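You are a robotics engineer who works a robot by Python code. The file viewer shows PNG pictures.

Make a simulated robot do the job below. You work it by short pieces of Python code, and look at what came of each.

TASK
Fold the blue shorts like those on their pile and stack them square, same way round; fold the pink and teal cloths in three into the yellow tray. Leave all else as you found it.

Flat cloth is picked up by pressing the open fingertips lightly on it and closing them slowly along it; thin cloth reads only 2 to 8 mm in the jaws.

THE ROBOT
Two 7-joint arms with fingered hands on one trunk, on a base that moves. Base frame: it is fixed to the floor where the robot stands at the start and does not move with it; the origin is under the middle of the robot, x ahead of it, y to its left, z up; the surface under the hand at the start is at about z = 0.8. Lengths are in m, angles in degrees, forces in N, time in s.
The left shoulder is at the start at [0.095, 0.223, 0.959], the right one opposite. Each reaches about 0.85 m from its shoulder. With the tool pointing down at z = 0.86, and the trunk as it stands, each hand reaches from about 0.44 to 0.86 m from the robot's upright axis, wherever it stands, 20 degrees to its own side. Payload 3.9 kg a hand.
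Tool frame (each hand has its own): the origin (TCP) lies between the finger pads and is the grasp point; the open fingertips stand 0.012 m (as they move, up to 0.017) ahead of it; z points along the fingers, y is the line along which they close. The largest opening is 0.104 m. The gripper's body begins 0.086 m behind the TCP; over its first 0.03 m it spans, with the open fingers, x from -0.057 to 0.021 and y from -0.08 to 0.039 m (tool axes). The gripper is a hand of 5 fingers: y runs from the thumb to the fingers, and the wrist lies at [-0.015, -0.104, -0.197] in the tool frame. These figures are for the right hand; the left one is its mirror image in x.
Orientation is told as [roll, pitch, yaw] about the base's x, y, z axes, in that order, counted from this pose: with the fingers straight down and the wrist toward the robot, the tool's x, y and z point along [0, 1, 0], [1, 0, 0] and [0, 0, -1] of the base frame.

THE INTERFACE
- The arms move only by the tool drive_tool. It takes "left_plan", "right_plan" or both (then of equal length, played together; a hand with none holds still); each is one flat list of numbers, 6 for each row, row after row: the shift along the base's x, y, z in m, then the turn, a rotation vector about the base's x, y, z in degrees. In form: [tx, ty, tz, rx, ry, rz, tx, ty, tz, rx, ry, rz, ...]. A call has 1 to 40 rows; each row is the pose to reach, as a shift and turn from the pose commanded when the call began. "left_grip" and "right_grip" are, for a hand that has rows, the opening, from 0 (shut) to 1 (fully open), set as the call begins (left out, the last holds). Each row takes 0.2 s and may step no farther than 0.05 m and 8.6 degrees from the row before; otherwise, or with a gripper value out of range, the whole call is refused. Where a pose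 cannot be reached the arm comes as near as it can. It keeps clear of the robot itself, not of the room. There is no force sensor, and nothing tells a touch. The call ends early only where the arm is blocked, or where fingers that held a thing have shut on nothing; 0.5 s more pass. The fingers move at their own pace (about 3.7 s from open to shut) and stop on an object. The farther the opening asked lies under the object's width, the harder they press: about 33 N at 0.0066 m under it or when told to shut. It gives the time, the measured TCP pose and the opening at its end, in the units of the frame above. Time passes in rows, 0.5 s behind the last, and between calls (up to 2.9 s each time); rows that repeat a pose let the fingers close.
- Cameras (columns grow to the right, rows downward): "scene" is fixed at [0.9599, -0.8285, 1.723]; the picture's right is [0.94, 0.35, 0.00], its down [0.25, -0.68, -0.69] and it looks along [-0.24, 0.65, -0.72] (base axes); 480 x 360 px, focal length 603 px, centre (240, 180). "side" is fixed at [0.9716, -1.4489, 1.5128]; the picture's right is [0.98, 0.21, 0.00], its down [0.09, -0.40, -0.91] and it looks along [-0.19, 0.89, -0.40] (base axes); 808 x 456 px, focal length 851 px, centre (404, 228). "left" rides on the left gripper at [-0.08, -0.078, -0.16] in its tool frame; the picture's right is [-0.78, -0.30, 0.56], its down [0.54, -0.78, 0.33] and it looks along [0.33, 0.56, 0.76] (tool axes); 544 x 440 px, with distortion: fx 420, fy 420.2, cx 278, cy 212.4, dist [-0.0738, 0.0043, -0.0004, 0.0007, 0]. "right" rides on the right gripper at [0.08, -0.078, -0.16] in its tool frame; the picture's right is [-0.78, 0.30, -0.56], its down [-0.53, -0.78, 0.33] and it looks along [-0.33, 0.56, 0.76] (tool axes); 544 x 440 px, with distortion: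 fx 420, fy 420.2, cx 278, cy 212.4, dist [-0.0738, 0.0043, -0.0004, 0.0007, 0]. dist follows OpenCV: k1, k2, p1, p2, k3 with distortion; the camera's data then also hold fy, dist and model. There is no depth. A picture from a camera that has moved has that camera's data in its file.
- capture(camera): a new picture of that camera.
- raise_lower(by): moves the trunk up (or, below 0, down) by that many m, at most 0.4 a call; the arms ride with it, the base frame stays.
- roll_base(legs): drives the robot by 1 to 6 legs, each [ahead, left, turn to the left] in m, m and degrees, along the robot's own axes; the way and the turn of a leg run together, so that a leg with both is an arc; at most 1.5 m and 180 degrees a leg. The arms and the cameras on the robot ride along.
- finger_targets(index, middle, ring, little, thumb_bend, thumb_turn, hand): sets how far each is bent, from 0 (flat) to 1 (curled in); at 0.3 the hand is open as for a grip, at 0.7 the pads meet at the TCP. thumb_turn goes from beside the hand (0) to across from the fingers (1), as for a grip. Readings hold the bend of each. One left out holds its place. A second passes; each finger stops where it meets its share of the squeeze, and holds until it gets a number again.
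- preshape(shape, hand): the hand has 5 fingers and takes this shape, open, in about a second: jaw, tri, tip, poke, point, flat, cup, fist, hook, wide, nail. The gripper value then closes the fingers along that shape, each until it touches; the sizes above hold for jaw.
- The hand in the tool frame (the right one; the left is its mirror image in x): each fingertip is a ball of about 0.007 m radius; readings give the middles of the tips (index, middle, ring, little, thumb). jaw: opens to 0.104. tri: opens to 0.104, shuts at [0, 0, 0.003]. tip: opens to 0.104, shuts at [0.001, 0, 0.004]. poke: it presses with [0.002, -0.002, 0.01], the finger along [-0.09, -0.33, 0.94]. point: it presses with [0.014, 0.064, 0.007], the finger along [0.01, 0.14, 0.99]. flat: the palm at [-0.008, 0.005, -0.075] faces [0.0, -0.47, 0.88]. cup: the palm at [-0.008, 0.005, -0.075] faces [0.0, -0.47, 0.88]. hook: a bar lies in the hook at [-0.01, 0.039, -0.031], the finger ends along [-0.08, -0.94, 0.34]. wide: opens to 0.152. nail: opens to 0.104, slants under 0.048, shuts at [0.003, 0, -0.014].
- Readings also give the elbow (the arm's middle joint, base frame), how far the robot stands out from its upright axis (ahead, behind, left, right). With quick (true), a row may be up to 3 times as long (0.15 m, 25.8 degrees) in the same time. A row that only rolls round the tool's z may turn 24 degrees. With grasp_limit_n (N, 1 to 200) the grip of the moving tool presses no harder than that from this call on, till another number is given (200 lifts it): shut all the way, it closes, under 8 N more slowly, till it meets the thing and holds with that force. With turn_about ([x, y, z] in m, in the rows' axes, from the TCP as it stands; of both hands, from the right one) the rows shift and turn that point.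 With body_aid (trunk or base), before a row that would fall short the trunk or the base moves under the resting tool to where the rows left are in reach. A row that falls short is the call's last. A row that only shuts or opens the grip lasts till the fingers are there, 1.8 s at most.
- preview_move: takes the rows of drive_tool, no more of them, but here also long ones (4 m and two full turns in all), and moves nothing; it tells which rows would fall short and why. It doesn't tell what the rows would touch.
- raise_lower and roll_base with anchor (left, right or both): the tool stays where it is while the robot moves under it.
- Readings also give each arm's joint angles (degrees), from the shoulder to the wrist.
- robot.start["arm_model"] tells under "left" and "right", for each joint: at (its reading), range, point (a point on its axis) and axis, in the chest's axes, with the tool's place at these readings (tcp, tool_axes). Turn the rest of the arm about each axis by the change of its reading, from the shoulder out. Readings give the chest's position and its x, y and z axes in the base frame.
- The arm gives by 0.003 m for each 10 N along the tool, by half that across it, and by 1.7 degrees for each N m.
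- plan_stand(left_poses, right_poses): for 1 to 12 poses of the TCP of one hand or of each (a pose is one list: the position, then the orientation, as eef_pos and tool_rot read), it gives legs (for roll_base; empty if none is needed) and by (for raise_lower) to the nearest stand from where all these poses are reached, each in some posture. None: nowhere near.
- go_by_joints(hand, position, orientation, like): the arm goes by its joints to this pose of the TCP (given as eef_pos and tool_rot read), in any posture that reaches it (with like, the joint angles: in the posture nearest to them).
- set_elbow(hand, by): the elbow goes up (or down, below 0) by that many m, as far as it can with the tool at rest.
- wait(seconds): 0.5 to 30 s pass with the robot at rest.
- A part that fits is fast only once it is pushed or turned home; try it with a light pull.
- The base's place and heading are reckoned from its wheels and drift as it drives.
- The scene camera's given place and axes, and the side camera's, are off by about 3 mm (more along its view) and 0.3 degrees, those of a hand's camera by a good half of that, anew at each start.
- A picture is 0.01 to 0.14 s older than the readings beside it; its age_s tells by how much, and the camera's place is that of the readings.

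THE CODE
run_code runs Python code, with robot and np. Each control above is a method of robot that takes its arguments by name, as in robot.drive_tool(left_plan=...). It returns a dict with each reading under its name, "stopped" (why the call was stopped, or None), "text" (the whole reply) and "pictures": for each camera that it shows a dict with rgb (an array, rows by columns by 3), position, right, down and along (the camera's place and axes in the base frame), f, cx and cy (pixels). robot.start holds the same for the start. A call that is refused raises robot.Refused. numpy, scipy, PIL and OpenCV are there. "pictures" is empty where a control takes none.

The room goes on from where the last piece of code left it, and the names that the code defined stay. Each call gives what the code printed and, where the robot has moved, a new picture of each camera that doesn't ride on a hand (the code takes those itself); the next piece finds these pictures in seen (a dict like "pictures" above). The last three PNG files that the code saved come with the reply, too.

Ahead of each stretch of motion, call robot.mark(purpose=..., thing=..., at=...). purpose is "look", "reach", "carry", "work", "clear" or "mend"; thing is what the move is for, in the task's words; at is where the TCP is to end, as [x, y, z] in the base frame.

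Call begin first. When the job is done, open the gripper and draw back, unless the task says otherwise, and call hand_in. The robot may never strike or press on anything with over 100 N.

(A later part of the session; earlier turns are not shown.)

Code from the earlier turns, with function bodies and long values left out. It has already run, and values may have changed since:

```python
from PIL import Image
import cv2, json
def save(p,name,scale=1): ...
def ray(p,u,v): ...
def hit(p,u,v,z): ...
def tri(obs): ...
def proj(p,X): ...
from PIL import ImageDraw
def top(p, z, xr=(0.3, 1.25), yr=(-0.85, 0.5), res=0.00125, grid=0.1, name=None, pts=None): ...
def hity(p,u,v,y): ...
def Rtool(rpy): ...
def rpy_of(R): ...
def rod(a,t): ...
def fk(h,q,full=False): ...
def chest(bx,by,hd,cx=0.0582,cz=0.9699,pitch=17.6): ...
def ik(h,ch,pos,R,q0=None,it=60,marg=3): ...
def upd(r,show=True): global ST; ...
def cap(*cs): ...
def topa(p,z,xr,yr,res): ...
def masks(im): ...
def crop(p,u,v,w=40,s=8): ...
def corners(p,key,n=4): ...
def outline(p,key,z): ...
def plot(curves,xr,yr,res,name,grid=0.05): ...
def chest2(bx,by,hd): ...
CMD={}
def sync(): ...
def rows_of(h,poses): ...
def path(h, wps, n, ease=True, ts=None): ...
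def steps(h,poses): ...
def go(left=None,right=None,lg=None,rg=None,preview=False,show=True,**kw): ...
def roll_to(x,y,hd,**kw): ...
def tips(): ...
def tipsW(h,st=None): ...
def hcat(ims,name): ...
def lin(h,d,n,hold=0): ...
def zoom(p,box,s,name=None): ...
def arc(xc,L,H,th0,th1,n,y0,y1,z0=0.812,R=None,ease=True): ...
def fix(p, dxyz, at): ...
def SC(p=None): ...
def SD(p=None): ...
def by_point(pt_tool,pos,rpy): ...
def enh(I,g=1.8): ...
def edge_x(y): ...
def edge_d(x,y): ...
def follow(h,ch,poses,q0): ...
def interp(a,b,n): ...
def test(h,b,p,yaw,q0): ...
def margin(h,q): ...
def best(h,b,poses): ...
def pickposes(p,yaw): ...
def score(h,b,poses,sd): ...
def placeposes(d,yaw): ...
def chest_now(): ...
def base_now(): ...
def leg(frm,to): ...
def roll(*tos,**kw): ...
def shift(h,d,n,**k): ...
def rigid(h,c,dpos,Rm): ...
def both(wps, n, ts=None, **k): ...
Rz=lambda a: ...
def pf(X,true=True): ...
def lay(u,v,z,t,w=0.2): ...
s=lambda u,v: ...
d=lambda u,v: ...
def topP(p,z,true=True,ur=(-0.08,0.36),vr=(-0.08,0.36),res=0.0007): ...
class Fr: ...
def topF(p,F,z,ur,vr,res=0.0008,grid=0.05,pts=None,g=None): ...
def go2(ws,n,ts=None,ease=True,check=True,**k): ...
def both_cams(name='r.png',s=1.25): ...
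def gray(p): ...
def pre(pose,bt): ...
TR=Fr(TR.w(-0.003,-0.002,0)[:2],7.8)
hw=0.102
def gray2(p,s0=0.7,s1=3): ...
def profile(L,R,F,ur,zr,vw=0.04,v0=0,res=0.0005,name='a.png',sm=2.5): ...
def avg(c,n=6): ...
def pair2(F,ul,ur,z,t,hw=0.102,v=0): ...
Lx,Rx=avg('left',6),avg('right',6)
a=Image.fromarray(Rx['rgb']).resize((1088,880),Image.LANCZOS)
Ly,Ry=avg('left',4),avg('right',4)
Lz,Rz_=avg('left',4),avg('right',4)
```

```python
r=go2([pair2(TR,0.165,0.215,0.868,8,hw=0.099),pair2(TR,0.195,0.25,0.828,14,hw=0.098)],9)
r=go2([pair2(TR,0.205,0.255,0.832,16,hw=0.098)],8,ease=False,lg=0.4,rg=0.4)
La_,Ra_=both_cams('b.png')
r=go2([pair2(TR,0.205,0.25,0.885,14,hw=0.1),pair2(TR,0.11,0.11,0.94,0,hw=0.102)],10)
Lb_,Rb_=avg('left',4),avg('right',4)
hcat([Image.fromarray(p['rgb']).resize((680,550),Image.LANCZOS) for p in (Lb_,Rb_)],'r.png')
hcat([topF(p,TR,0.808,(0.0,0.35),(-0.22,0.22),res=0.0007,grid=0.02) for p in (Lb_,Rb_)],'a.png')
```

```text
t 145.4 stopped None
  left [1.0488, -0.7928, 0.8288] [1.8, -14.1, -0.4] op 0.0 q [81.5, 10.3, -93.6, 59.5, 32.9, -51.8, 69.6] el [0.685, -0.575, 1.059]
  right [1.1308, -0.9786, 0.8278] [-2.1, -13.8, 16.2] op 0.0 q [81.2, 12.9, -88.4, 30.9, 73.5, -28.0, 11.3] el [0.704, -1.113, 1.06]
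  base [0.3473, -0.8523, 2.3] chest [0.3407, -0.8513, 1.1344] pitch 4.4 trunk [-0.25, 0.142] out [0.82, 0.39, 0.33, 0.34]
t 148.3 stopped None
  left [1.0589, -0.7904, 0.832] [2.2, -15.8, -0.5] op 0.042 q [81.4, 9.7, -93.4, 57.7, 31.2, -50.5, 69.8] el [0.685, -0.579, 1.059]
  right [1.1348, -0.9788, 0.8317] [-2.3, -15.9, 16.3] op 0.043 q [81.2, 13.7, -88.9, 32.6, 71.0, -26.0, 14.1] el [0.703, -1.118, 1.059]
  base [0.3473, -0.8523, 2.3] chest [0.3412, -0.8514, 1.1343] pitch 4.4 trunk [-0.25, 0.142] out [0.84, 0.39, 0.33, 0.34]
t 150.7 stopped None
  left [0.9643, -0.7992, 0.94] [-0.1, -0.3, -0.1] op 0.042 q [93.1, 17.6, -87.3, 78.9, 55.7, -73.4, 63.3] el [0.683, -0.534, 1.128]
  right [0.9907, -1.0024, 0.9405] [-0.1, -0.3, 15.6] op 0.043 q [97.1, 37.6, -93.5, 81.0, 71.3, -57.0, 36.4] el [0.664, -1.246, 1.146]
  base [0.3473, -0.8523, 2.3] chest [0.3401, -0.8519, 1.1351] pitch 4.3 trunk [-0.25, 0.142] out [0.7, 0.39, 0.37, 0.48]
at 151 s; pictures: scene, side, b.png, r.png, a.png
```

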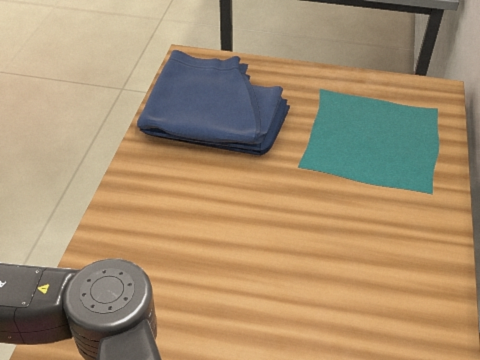

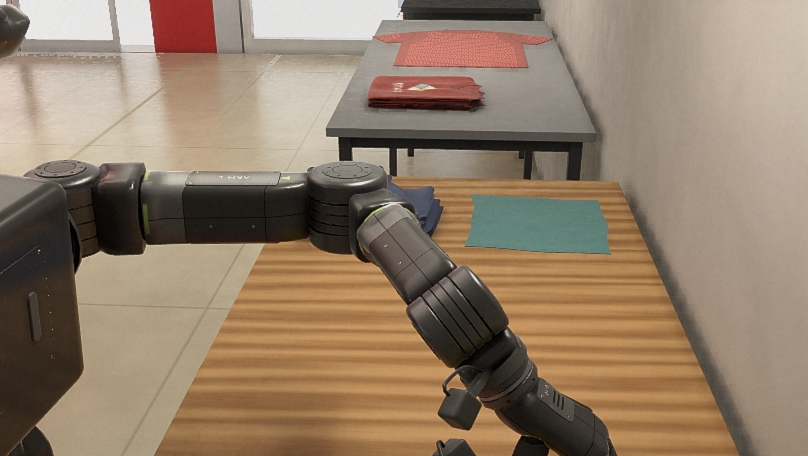

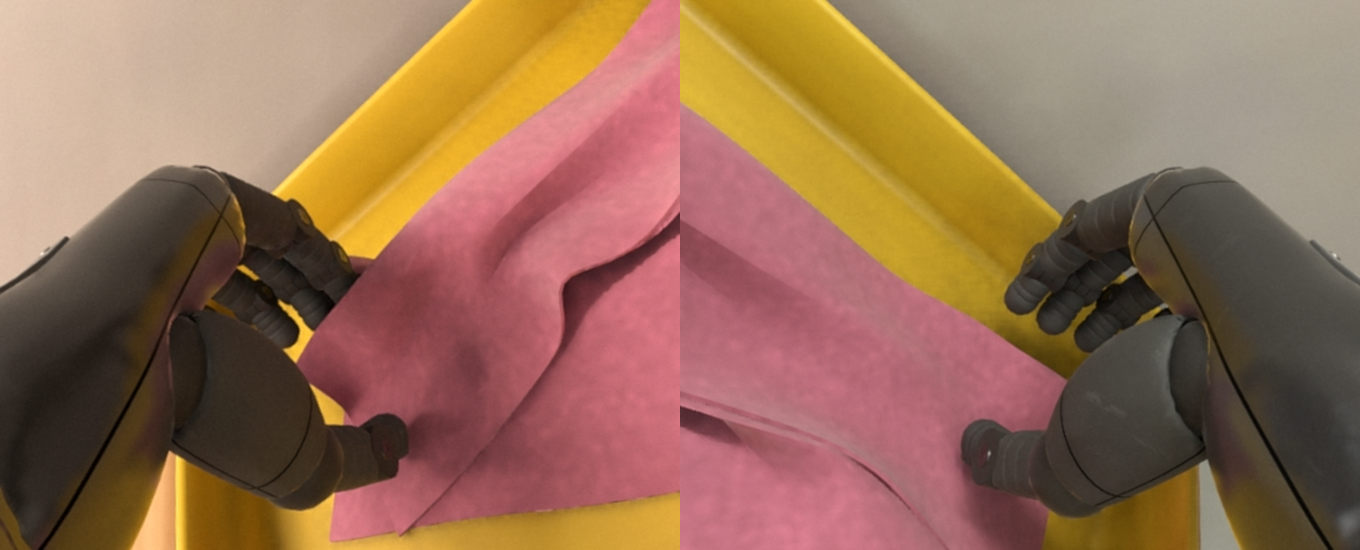

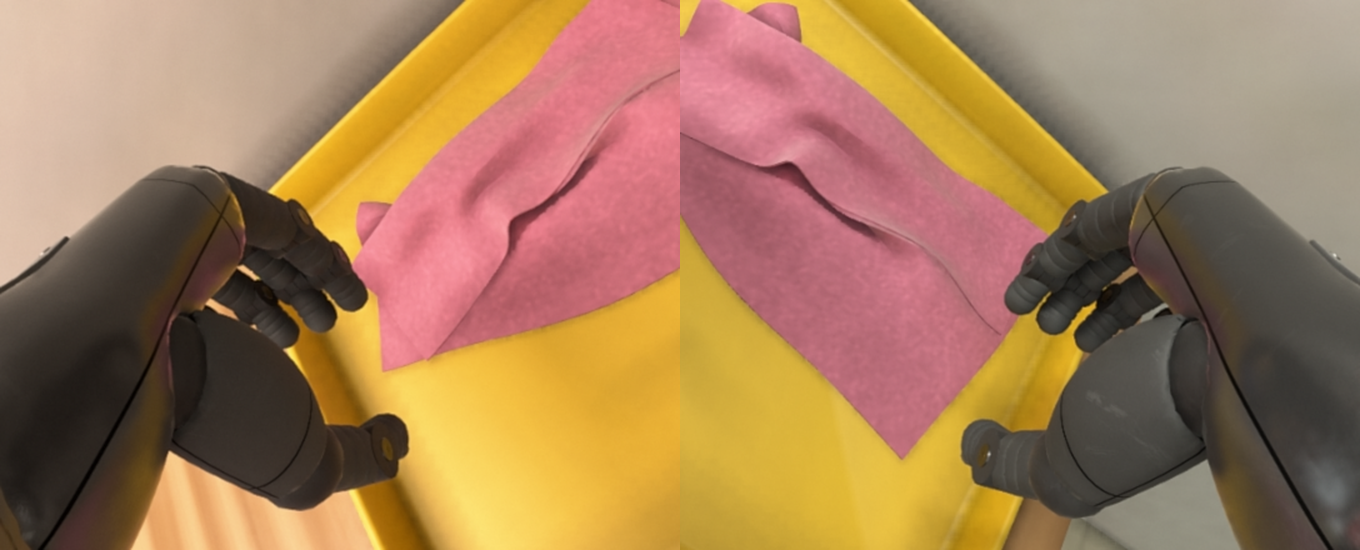

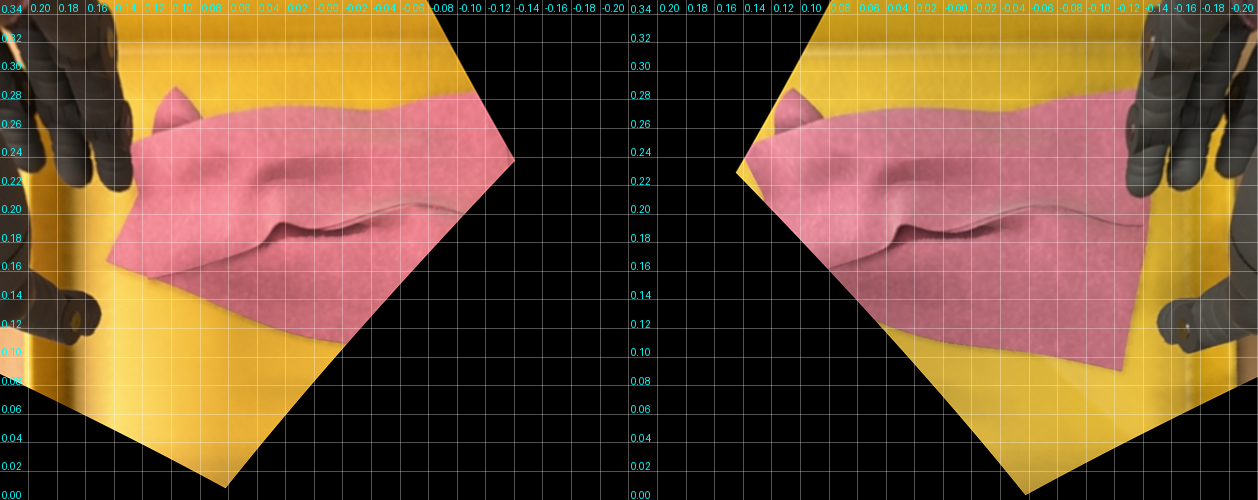

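```python
def heightmap(L,R,F,ur,vr,zs,res=0.0007,win=5):
    gl,gr=gray2(L),gray2(R)
    us=np.arange(ur[1],ur[0],-res); vs=np.arange(vr[1],vr[0],-res)
    base=F.o+us[:,None,None]*F.ex+vs[None,:,None]*F.ey
    best=np.full(base.shape[:2],-1.); zb=np.zeros(base.shape[:2])
    f=lambda x: cv2.GaussianBlur(x.astype(np.float32),(0,0),win)
    for z in zs:
        X=base+np.array([0,0,z]); o=[];ok=1
        for p,g in ((L,gl),(R,gr)):
            a,b=proj(p,X); ok=ok*((a>2)&(a<542)&(b>2)&(b<438))
            o.append(cv2.remap(g,(a-0.5).astype(np.float32),(b-0.5).astype(np.float32),cv2.INTER_LINEAR))
        n=f(o[0]*o[1]*ok)/np.sqrt(f(o[0]**2*ok)*f(o[1]**2*ok)+1e-14)*ok
        m=n>best; best[m]=n[m]; zb[m]=z
    col=cv2.applyColorMap(((zb-zs[0])/(zs[-1]-zs[0])*255).astype(np.uint8),cv2.COLORMAP_JET)[...,::-1].copy(); col[best<0.55]=0
    I=Image.fromarray(col).resize((col.shape[1]*2,col.shape[0]*2),Image.NEAREST); D=ImageDraw.Draw(I,'RGBA')
    for x in np.arange(np.ceil(ur[0]/0.02)*0.02,ur[1],0.02):
        r=(ur[1]-x)/res*2; D.line([(0,r),(I.width,r)],fill=(255,255,255,70)); D.text((2,r-11),'%.2f'%x,fill='white')
    for y in np.arange(np.ceil(vr[0]/0.02)*0.02,vr[1],0.02):
        c=(vr[1]-y)/res*2; D.line([(c,0),(c,I.height)],fill=(255,255,255,70)); D.text((c+2,2),'%.2f'%y,fill='white')
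    return I,(us,vs,zb,best)
Lb_,Rb_=avg('left',10),avg('right',10)
I,hm=heightmap(Lb_,Rb_,TR,(0.08,0.31),(-0.14,0.16),np.arange(0.798,0.84,0.001)); I.save('a.png')
def hat(hm,u,v):
    i=np.argmin(abs(hm[0]-u)); j=np.argmin(abs(hm[1]-v)); return round(float(hm[2][i,j]),3),round(float(hm[3][i,j]),2)
for u,v in [(0.14,0.0),(0.16,0.0),(0.16,0.04),(0.175,0.07),(0.19,0.025),(0.19,0.07),(0.22,0.08),(0.25,0.08),(0.22,0.0),(0.26,0.0)]: print(u,v,hat(hm,u,v))
zoom(Lb_,(260,100,500,320),5,'b.png')
```

```text
0.14 0.0 (0.812, 0.29)
0.16 0.0 (0.839, 0.7)
0.16 0.04 (0.815, 0.47)
0.175 0.07 (0.798, 0.66)
0.19 0.025 (0.826, 0.71)
0.19 0.07 (0.814, 0.76)
0.22 0.08 (0.837, 0.69)
0.25 0.08 (0.833, 0.92)
0.22 0.0 (0.822, 0.82)
0.26 0.0 (0.827, 0.68)
at 151 s; pictures: a.png, b.png
```

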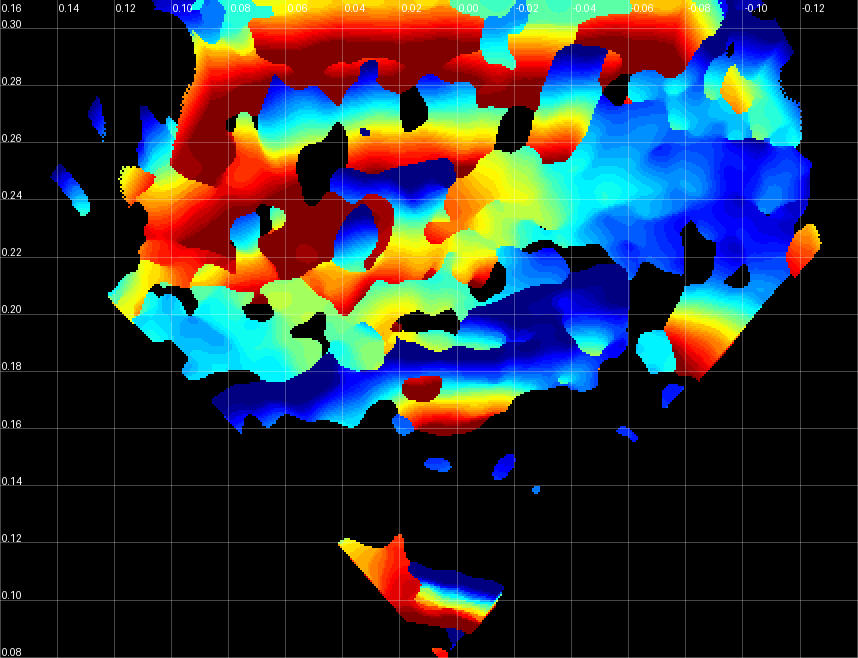

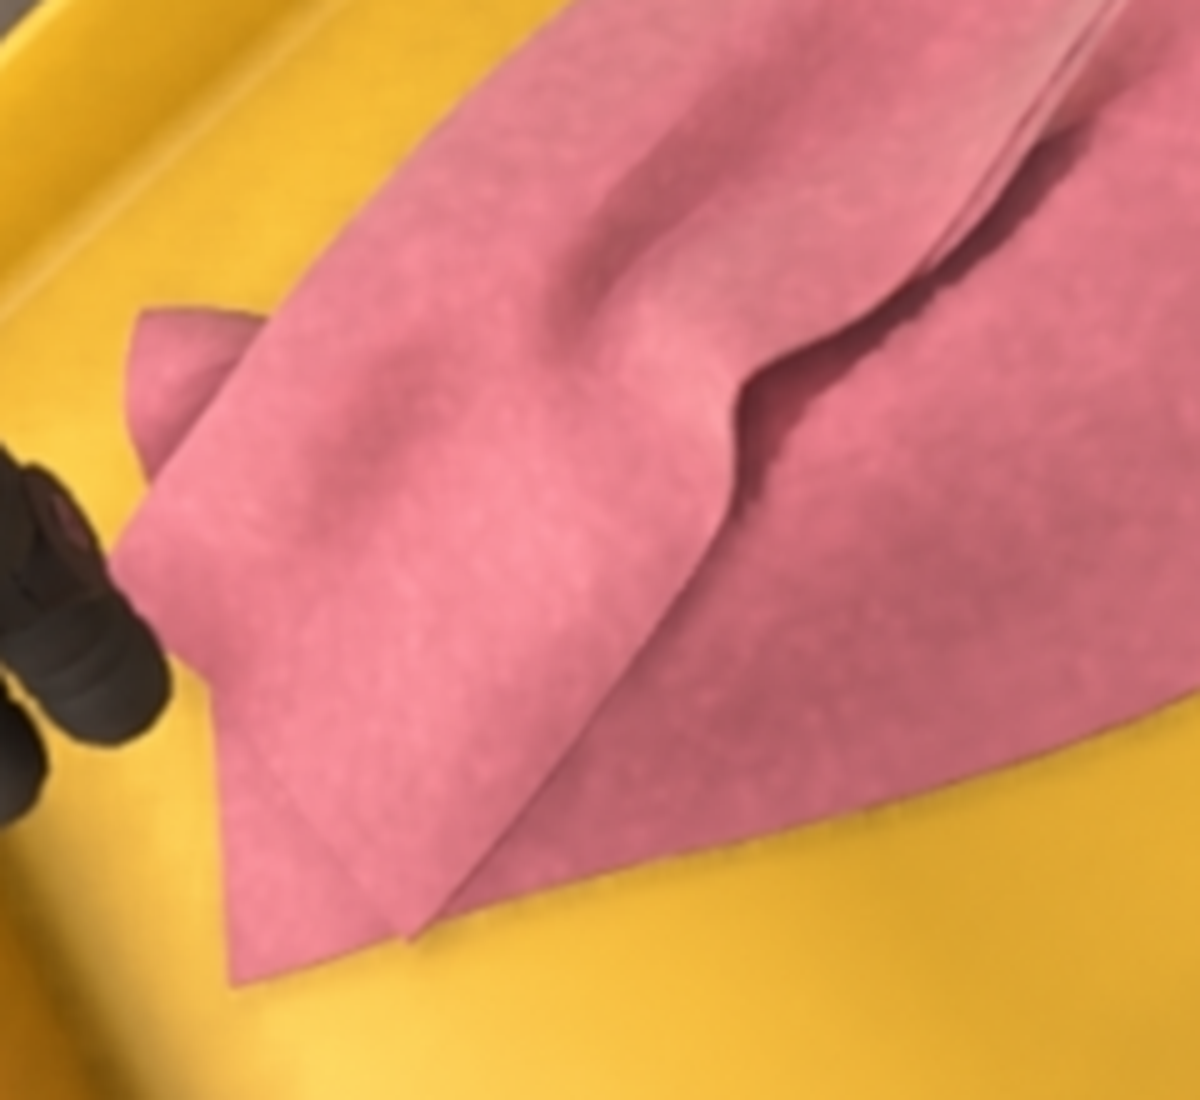

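```python
def byp(F,pt,u,v,z,t,yaw):
    R=rod(F.ey,np.radians(-t))@Rtool([0,0,F.a+yaw]); return (F.w(u,v,z)-R@np.array(pt),R)
th2=[0,-0.046,0.003]
lw=[byp(TR,th2,0.145,0.035,0.865,22,-8),byp(TR,th2,0.158,0.029,0.8145,26,-8),byp(TR,th2,0.192,0.03,0.8155,28,-8),byp(TR,th2,0.197,0.06,0.835,28,-8),byp(TR,th2,0.21,0.085,0.855,30,-8),byp(TR,th2,0.262,0.095,0.872,32,-8)]
n=22
lp=path('left',lw,n,ts=[0.27,0.43,0.55,0.67,0.78,1])
rp=path('right',[TR.pair(0.09,-0.085,0.94,0,hw)[1]],7); rp=rp+[rp[-1]]*(n-7)
q=go(lp,rp,preview=True)
if 'every row is in reach' in q['text']:
    r=go(lp,rp,lg=0.75)
    Lc_,Rc_=both_cams()
    hcat([topF(p,TR,0.806,(0.0,0.35),(-0.22,0.22),res=0.0007,grid=0.02) for p in (Lc_,Rc_)],'a.png')
```

```text
{'left': (np.float64(0.0206), np.float64(4.0)), 'right': (np.float64(0.0158), np.float64(0.0))}
every row is in reach
left fingertips at the last pose, as now bent (base frame): [[1.179, -0.793, 0.91], [1.179, -0.776, 0.911], [1.176, -0.761, 0.915], [1.171, -0.746, 0.928], [1.13, -0.786, 0.881]]
right fingertips at the last pose, as now bent (base frame): [[1.009, -1.075, 0.936], [1.014, -1.092, 0.937], [1.018, -1.108, 0.94], [1.024, -1.121, 0.952], [0.956, -1.097, 0.937]]
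t 156.6 stopped None
  left [1.1531, -0.7869, 0.8984] [4.9, -31.6, -1.7] op 0.077 q [83.6, -2.9, -93.3, 28.8, 19.9, -32.8, 72.1] el [0.69, -0.651, 1.071]
  right [0.9833, -1.0884, 0.9399] [-0.1, 0.0, 15.6] op 0.043 q [97.1, 48.0, -93.2, 82.4, 76.7, -55.1, 25.8] el [0.629, -1.293, 1.143]
  base [0.3473, -0.8523, 2.3] chest [0.3408, -0.8524, 1.1343] pitch 4.4 trunk [-0.25, 0.142] out [0.86, 0.39, 0.28, 0.52]
at 157 s; pictures: scene, side, r.png, a.png
```

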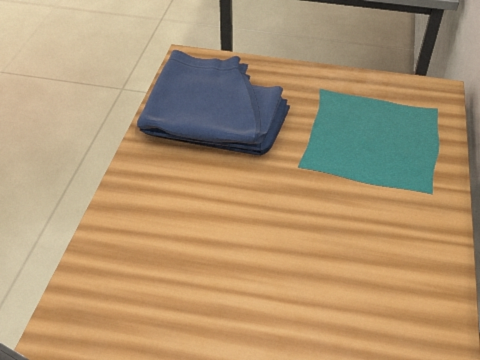

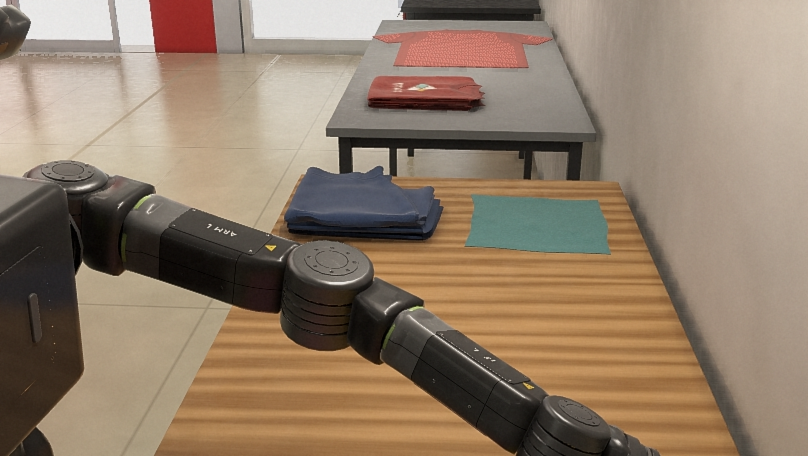

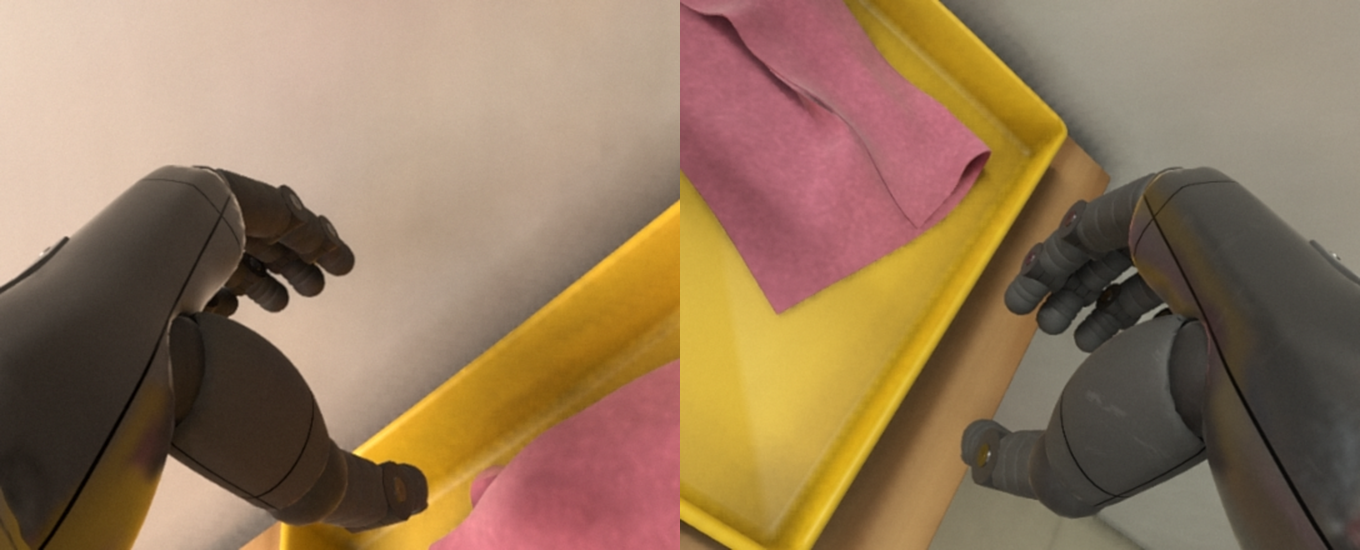

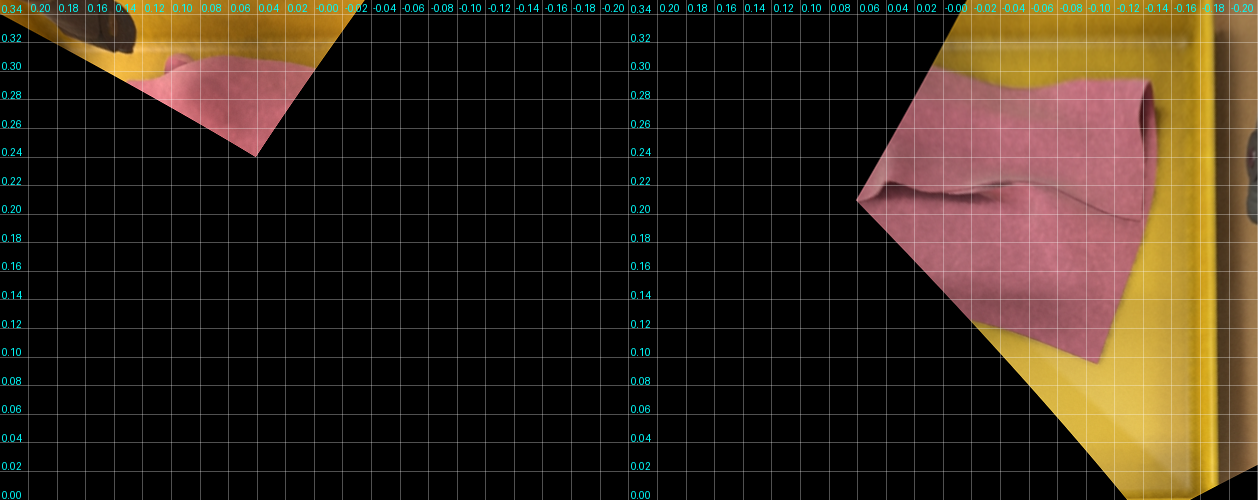

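```python
r=go2([(TR.pair(0.22,0,0.935,18,hw)[0],TR.pair(0.10,-0.05,0.935,0,hw)[1]),pair2(TR,0.14,0.11,0.925,0)],9,lg=0.4)
Ld_,Rd_=avg('left',6),avg('right',6)
hcat([Image.fromarray(p['rgb']).resize((680,550),Image.LANCZOS) for p in (Ld_,Rd_)],'r.png')
hcat([topF(p,TR,0.806,(0.0,0.35),(-0.22,0.22),res=0.0007,grid=0.02) for p in (Ld_,Rd_)],'a.png')
```

```text
t 159.6 stopped None
  left [0.9935, -0.7959, 0.925] [0.0, 0.0, -0.1] op 0.0416 q [91.4, 14.6, -86.7, 69.9, 55.8, -69.8, 58.0] el [0.688, -0.551, 1.118]
  right [0.9919, -1.0016, 0.9248] [-0.1, 0.0, 15.7] op 0.043 q [96.3, 37.2, -94.8, 80.4, 70.8, -55.4, 36.9] el [0.666, -1.244, 1.141]
  base [0.3473, -0.8523, 2.3] chest [0.3406, -0.8518, 1.1346] pitch 4.4 trunk [-0.25, 0.142] out [0.71, 0.39, 0.35, 0.48]
at 160 s; pictures: scene, side, r.png, a.png
```

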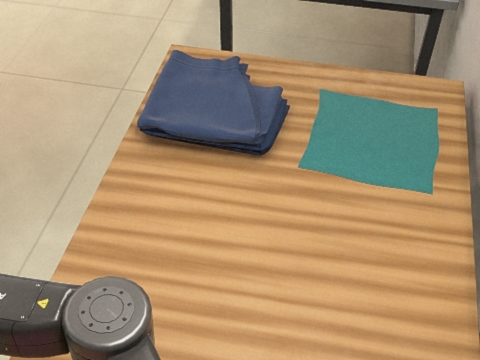

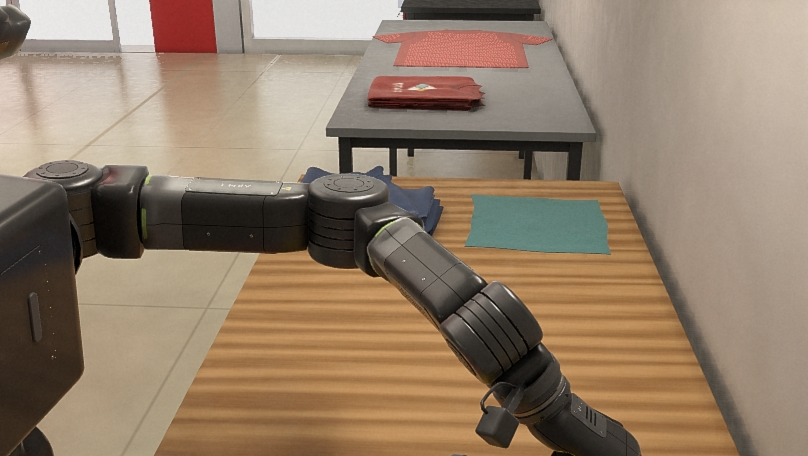

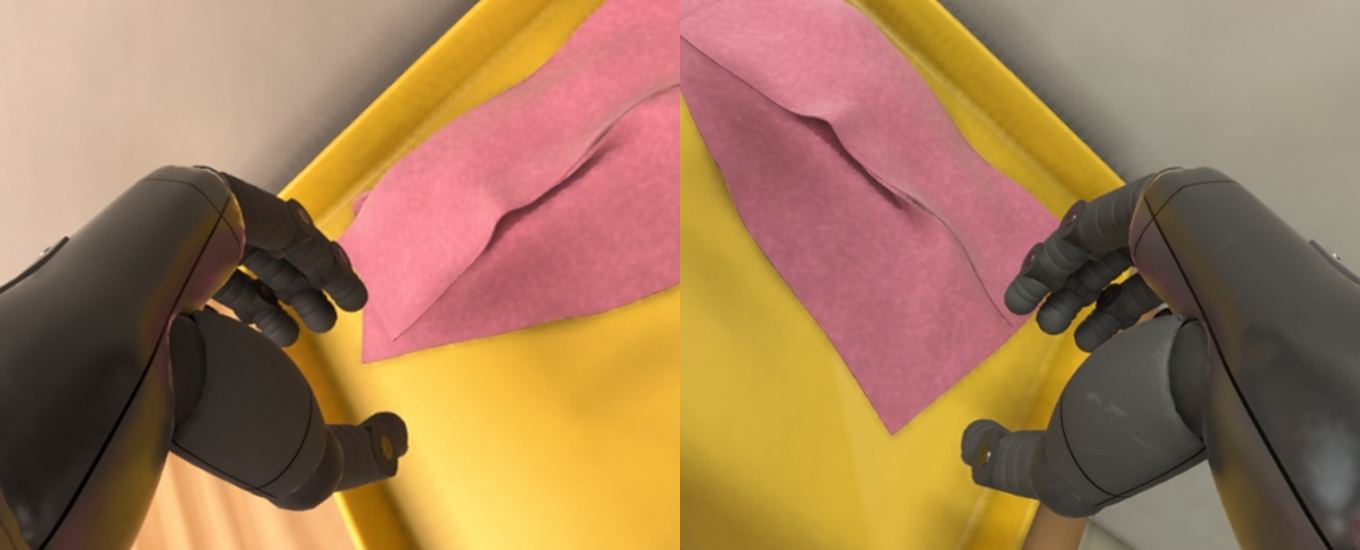

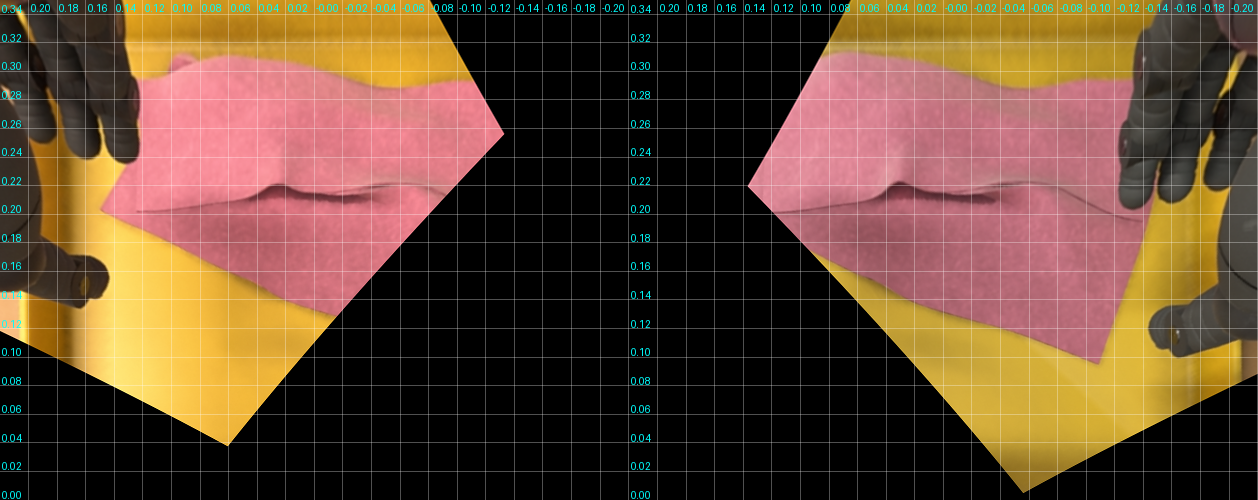

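```python
def span_pose(F,u_th,v,z_th,half,dz,yaw):
    t=np.degrees(np.arcsin(dz/(2*half)))
    return byp(F,[0,-half,0.003],u_th,v,z_th,t,yaw)
w1=span_pose(TR,0.187,0.093,0.85,0.0245,0.009,-5); w2=span_pose(TR,0.187,0.093,0.8115,0.0245,0.009,-5)
lp=path('left',[w1,w2],9,ts=[0.55,1])
rp=path('right',[TR.pair(0.10,-0.015,0.925,0,hw)[1]],9)
q=go(lp,rp,preview=True)
if 'every row is in reach' in q['text']:
    r=go(lp,rp,lg=0.33); tips(); print([TR.l(x).round(3) for x in tipsW('left')])
    Le_,Re_=both_cams()
```

```text
{'left': (np.float64(0.025), np.float64(2.7)), 'right': (np.float64(0.0025), np.float64(0.0))}
every row is in reach
left fingertips at the last pose, as now bent (base frame): [[1.093, -0.801, 0.82], [1.093, -0.784, 0.82], [1.092, -0.769, 0.825], [1.091, -0.753, 0.837], [1.038, -0.798, 0.811]]
right fingertips at the last pose, as now bent (base frame): [[1.009, -1.005, 0.921], [1.014, -1.021, 0.922], [1.019, -1.037, 0.925], [1.024, -1.05, 0.937], [0.956, -1.026, 0.922]]
t 161.8 stopped None
  left [1.0649, -0.7975, 0.8228] [1.0, -10.5, 2.7] op 0.0329 q [81.6, 4.1, -92.4, 46.8, 40.0, -50.2, 63.5] el [0.689, -0.61, 1.059]
  right [0.9838, -1.0177, 0.9254] [-0.1, 0.0, 15.6] op 0.043 q [96.3, 40.1, -94.5, 82.8, 70.9, -55.5, 36.2] el [0.657, -1.258, 1.139]
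  base [0.3473, -0.8523, 2.3] chest [0.3395, -0.8522, 1.1339] pitch 4.3 trunk [-0.25, 0.142] out [0.78, 0.39, 0.3, 0.49]
left [[-0.0064, 0.0242, 0.0033], [0.0102, 0.024, 0.0041], [0.0269, 0.0249, 0.0003], [0.0013, -0.0242, 0.0031]] [0.57, 0.57, 0.57, 0.57, 0.57, 1.0]
right [[0.0066, 0.0276, 0.0045], [-0.0107, 0.0275, 0.0023], [-0.0273, 0.0276, -0.0001], [-0.0002, -0.029, 0.0029]] [0.54, 0.54, 0.54, 0.54, 0.54, 1.0]
[array([0.234, 0.082, 0.824]), array([0.236, 0.099, 0.823]), array([0.237, 0.115, 0.828]), array([0.239, 0.131, 0.84 ]), array([0.188, 0.094, 0.815])]
at 162 s; pictures: scene, side, r.png
```

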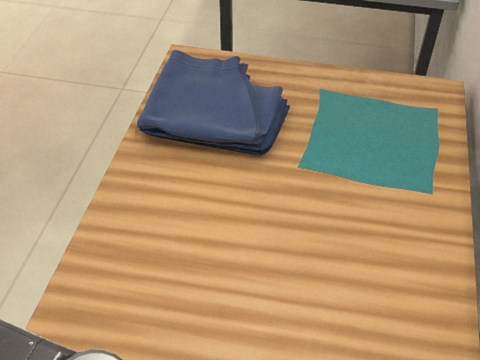

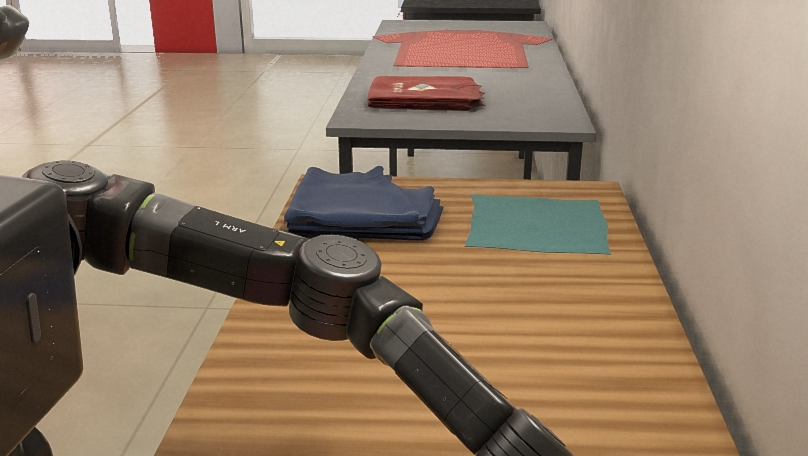

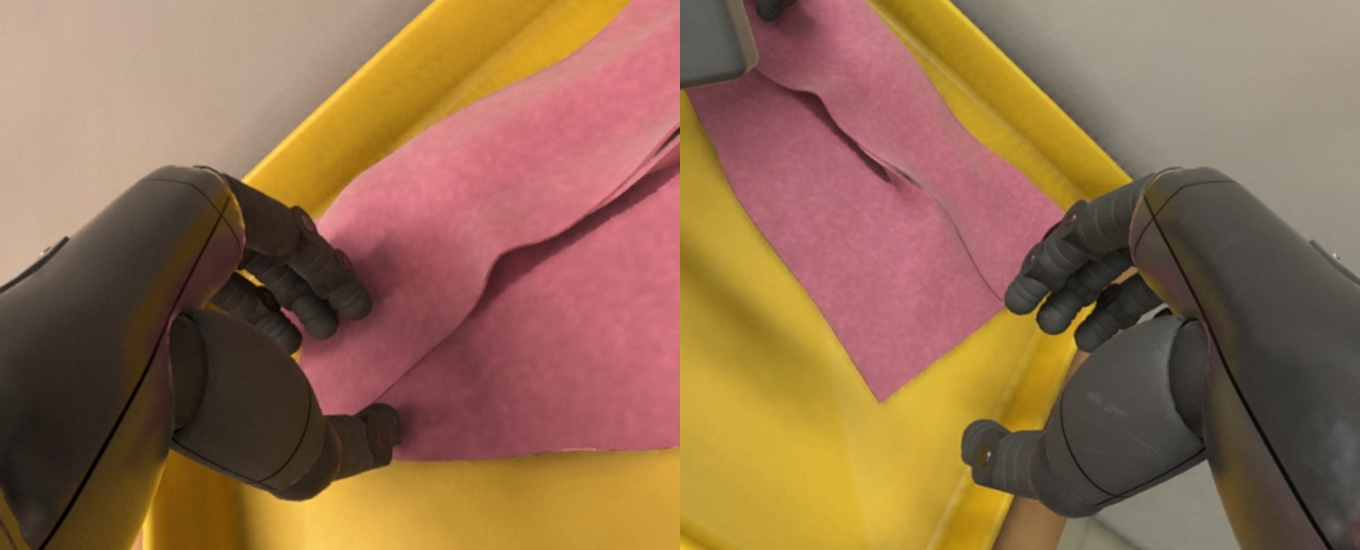

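```python
n=13
lp=[]
for i in range(1,n+1):
    half=0.0245+(0.059-0.0245)*min(1,i/12.)
    lp.append(span_pose(TR,0.236-2*half,0.093,0.8122,half,0.0075,-5))
r=go(lp,None,lg=1.0); tips(); print([TR.l(x).round(3) for x in tipsW('left')])
Lf_,Rf_=both_cams()
hcat([topF(p,TR,0.806,(0.0,0.35),(-0.22,0.22),res=0.0007,grid=0.02) for p in (Lf_,Rf_)],'a.png')
```

```text
t 164.6 stopped None
  left [1.0323, -0.8048, 0.8198] [0.1, -3.6, 2.6] op 0.0998 q [81.7, 6.5, -90.1, 53.2, 45.5, -56.9, 61.0] el [0.688, -0.597, 1.06]
  right [0.9839, -1.0179, 0.925] [-0.1, 0.0, 15.7] op 0.043 q [96.3, 40.2, -94.5, 83.0, 70.8, -55.6, 36.3] el [0.657, -1.258, 1.139]
  base [0.3474, -0.8523, 2.3] chest [0.3406, -0.8521, 1.1338] pitch 4.4 trunk [-0.25, 0.142] out [0.76, 0.39, 0.31, 0.49]
left [[-0.0054, 0.0596, 0.0025], [0.0115, 0.0588, 0.0031], [0.0267, 0.0588, 0.0013], [-0.0003, -0.0583, 0.0019]] [0.3, 0.3, 0.3, 0.3, 0.14, 0.97]
right [[0.0066, 0.0276, 0.0045], [-0.0107, 0.0275, 0.0023], [-0.0273, 0.0276, -0.0001], [-0.0002, -0.029, 0.0029]] [0.54, 0.54, 0.54, 0.54, 0.54, 1.0]
[array([0.236, 0.077, 0.821]), array([0.237, 0.094, 0.82 ]), array([0.238, 0.109, 0.822]), array([0.237, 0.126, 0.843]), array([0.119, 0.093, 0.814])]
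at 165 s; pictures: scene, side, r.png, a.png
```

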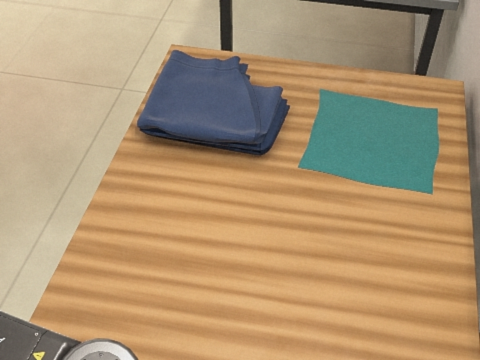

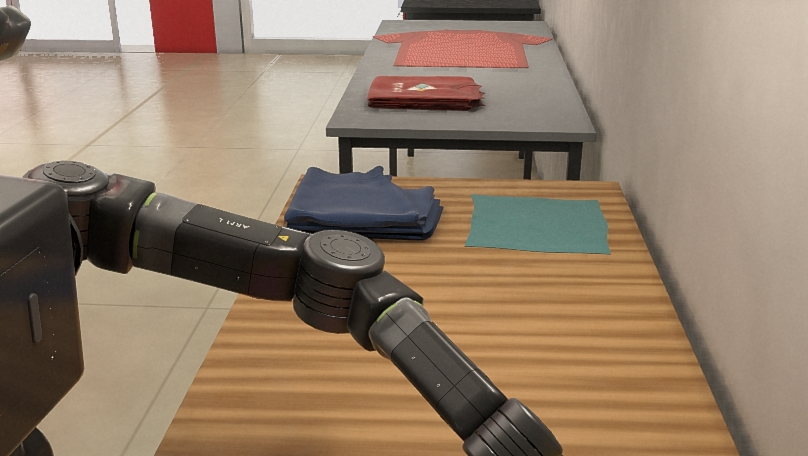

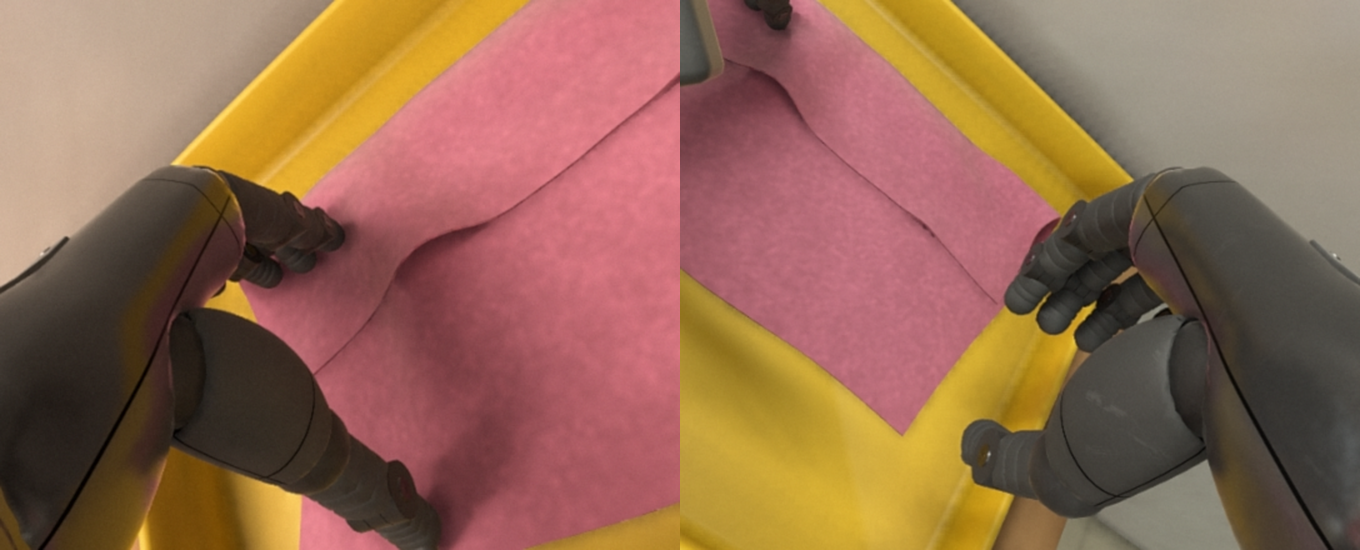

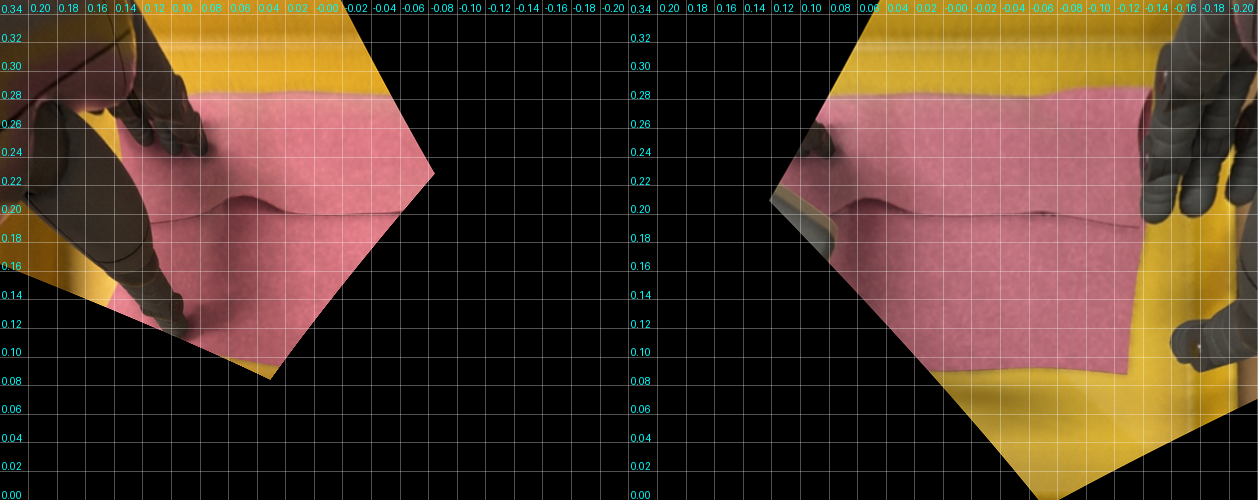

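```python
robot.mark(purpose='reach',thing='pink cloth',at=list(TR.w(0.1,-0.09,0.815).round(3)))
p,R=CMD['left']
ws=[((p+np.array([0,0,0.025]),R),TR.pair(0.10,0,0.91,0,0.108)[1]),(TR.pair(0.122,0.006,0.858,0,0.1)[0],TR.pair(0.104,0.006,0.858,0,0.1)[1])]
lp=path('left',[w[0] for w in ws],10,ts=[0.3,1]); rp=path('right',[w[1] for w in ws],10,ts=[0.3,1])
r=go(lp[:3],rp[:3],show=False)
r=go(lp[3:]+[lp[-1]]*3,rp[3:]+[rp[-1]]*3,lg=0.3,rg=0.3); tips()
Lg_,Rg_=both_cams()
hcat([topF(p,TR,0.806,(0.03,0.32),(-0.2,0.2),res=0.0006,grid=0.02,pts=list(tipsW('left'))+list(tipsW('right'))) for p in (Lg_,Rg_)],'a.png')
```

```text
t 167.9 stopped None
  left [0.9753, -0.794, 0.8574] [-0.3, 0.0, -0.2] op 0.0304 q [84.9, 16.6, -89.1, 74.1, 49.2, -66.2, 63.6] el [0.681, -0.54, 1.081]
  right [0.9847, -0.9945, 0.8582] [-0.1, 0.0, 15.7] op 0.0311 q [90.3, 36.4, -97.3, 80.8, 64.0, -49.8, 42.1] el [0.667, -1.24, 1.111]
  base [0.3473, -0.8523, 2.3] chest [0.3405, -0.8518, 1.1345] pitch 4.4 trunk [-0.25, 0.142] out [0.7, 0.39, 0.36, 0.47]
left [[-0.0059, 0.0214, 0.0039], [0.0109, 0.0227, 0.0042], [0.0268, 0.0232, 0.0005], [-0.0003, -0.0242, 0.0031]] [0.58, 0.59, 0.58, 0.57, 0.58, 1.0]
right [[0.0065, 0.0225, 0.0045], [-0.0111, 0.0224, 0.004], [-0.0275, 0.0232, 0.0003], [-0.0005, -0.024, 0.0036]] [0.58, 0.58, 0.58, 0.58, 0.58, 1.0]
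at 168 s; pictures: scene, side, r.png, a.png
```

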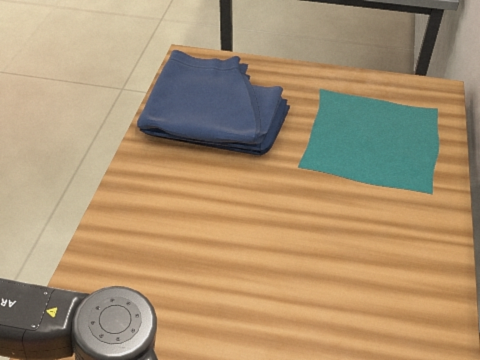

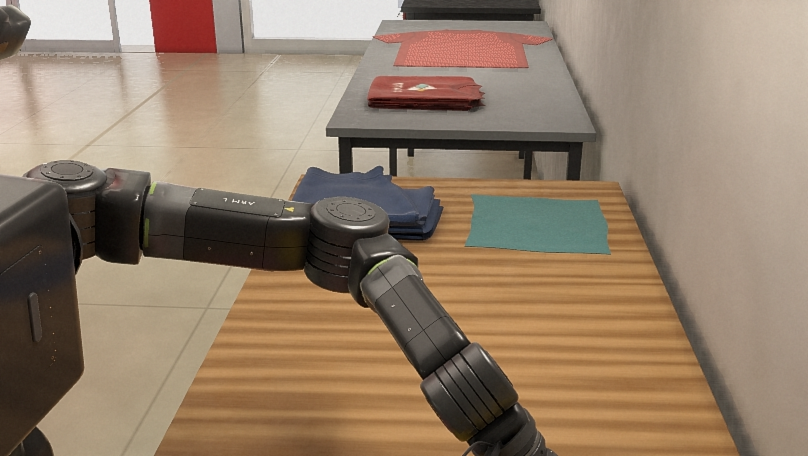

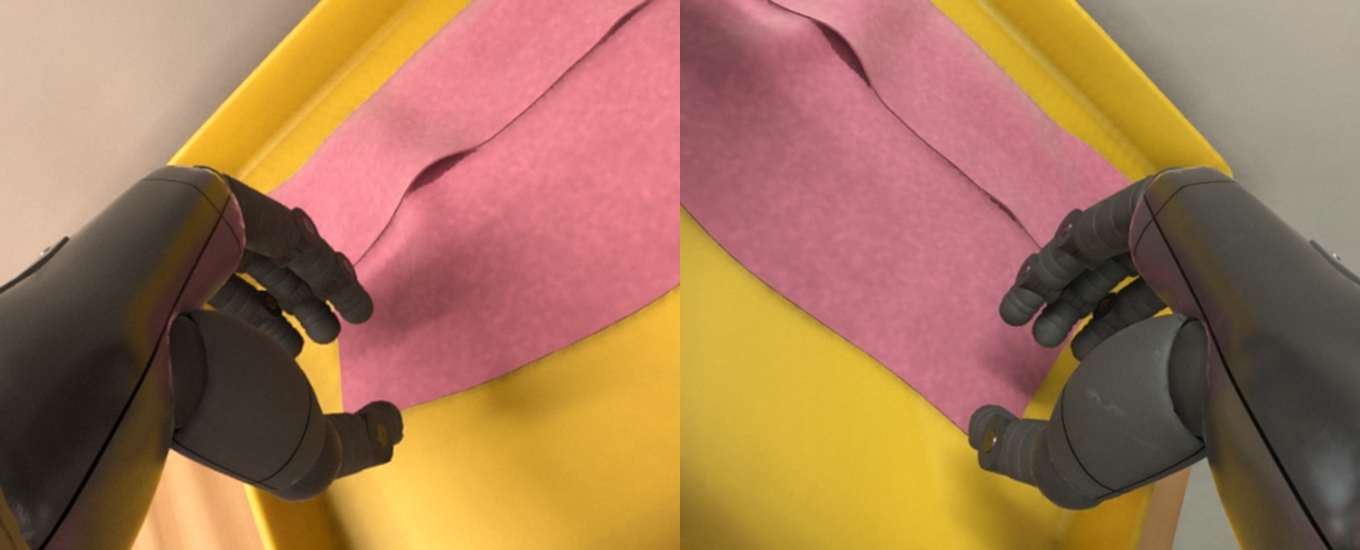

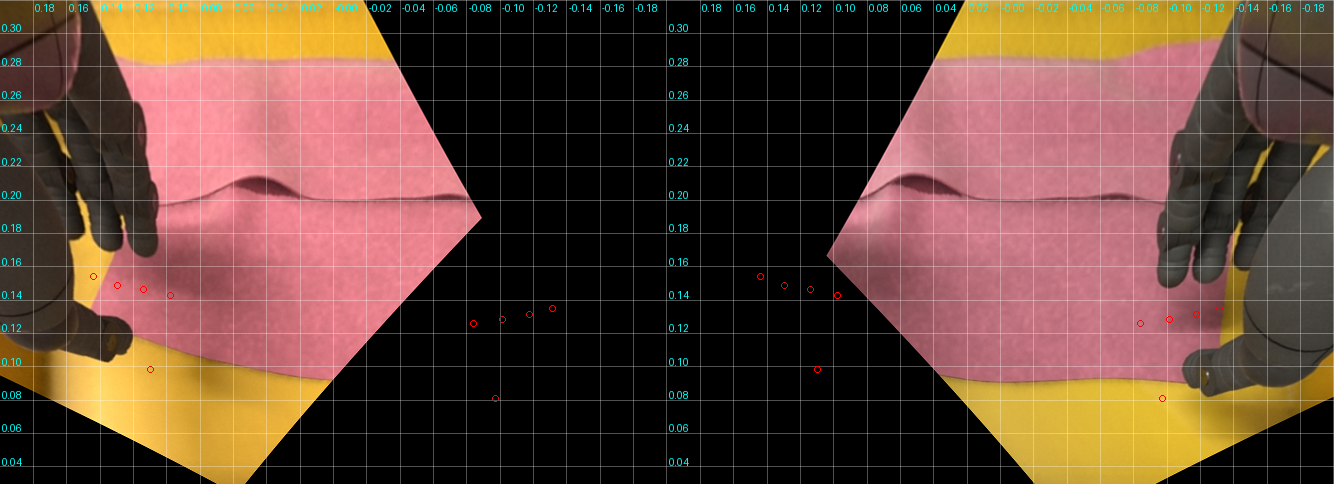

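```python
robot.mark(purpose='mend',thing='pink cloth',at=list(TR.w(0.165,0.105,0.818).round(3)))
w1=span_pose(TR,0.133,0.108,0.838,0.0445,0.005,-3); w2=span_pose(TR,0.133,0.108,0.8122,0.0445,0.005,-3)
r=go(path('left',[w1,w2],9,ts=[0.65,1]),None,lg=0.72,show=False); print([TR.l(x).round(3) for x in tipsW('left')])
lp=[]
for i in range(1,7):
    half=0.0445+(0.059-0.0445)*min(1,i/5.)
    lp.append(span_pose(TR,0.222-2*half,0.108-0.003*i/6,0.8122,half,0.005,-3))
r=go(lp,None,lg=1.0); print([TR.l(x).round(3) for x in tipsW('left')])
Lh_,Rh_=both_cams()
hcat([topF(p,TR,0.806,(0.03,0.32),(-0.2,0.2),res=0.0006,grid=0.02) for p in (Lh_,Rh_)],'a.png')
```

```text
[array([0.221, 0.098, 0.818]), array([0.223, 0.114, 0.818]), array([0.223, 0.131, 0.822]), array([0.226, 0.146, 0.836]), array([0.133, 0.108, 0.815])]
t 171.8 stopped None
  left [1.0157, -0.7925, 0.8182] [0.1, -2.3, 4.8] op 0.0976 q [81.7, 9.8, -90.6, 59.2, 45.1, -60.3, 65.0] el [0.686, -0.578, 1.061]
  right [0.9847, -0.9949, 0.8584] [-0.1, 0.0, 15.6] op 0.0311 q [90.3, 36.4, -97.3, 80.7, 64.1, -49.8, 42.0] el [0.667, -1.24, 1.111]
  base [0.3473, -0.8523, 2.3] chest [0.3403, -0.8519, 1.1344] pitch 4.3 trunk [-0.25, 0.142] out [0.75, 0.39, 0.33, 0.47]
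[array([0.22 , 0.094, 0.818]), array([0.222, 0.11 , 0.817]), array([0.224, 0.126, 0.82 ]), array([0.221, 0.142, 0.839]), array([0.102, 0.105, 0.814])]
at 172 s; pictures: scene, side, r.png, a.png
```

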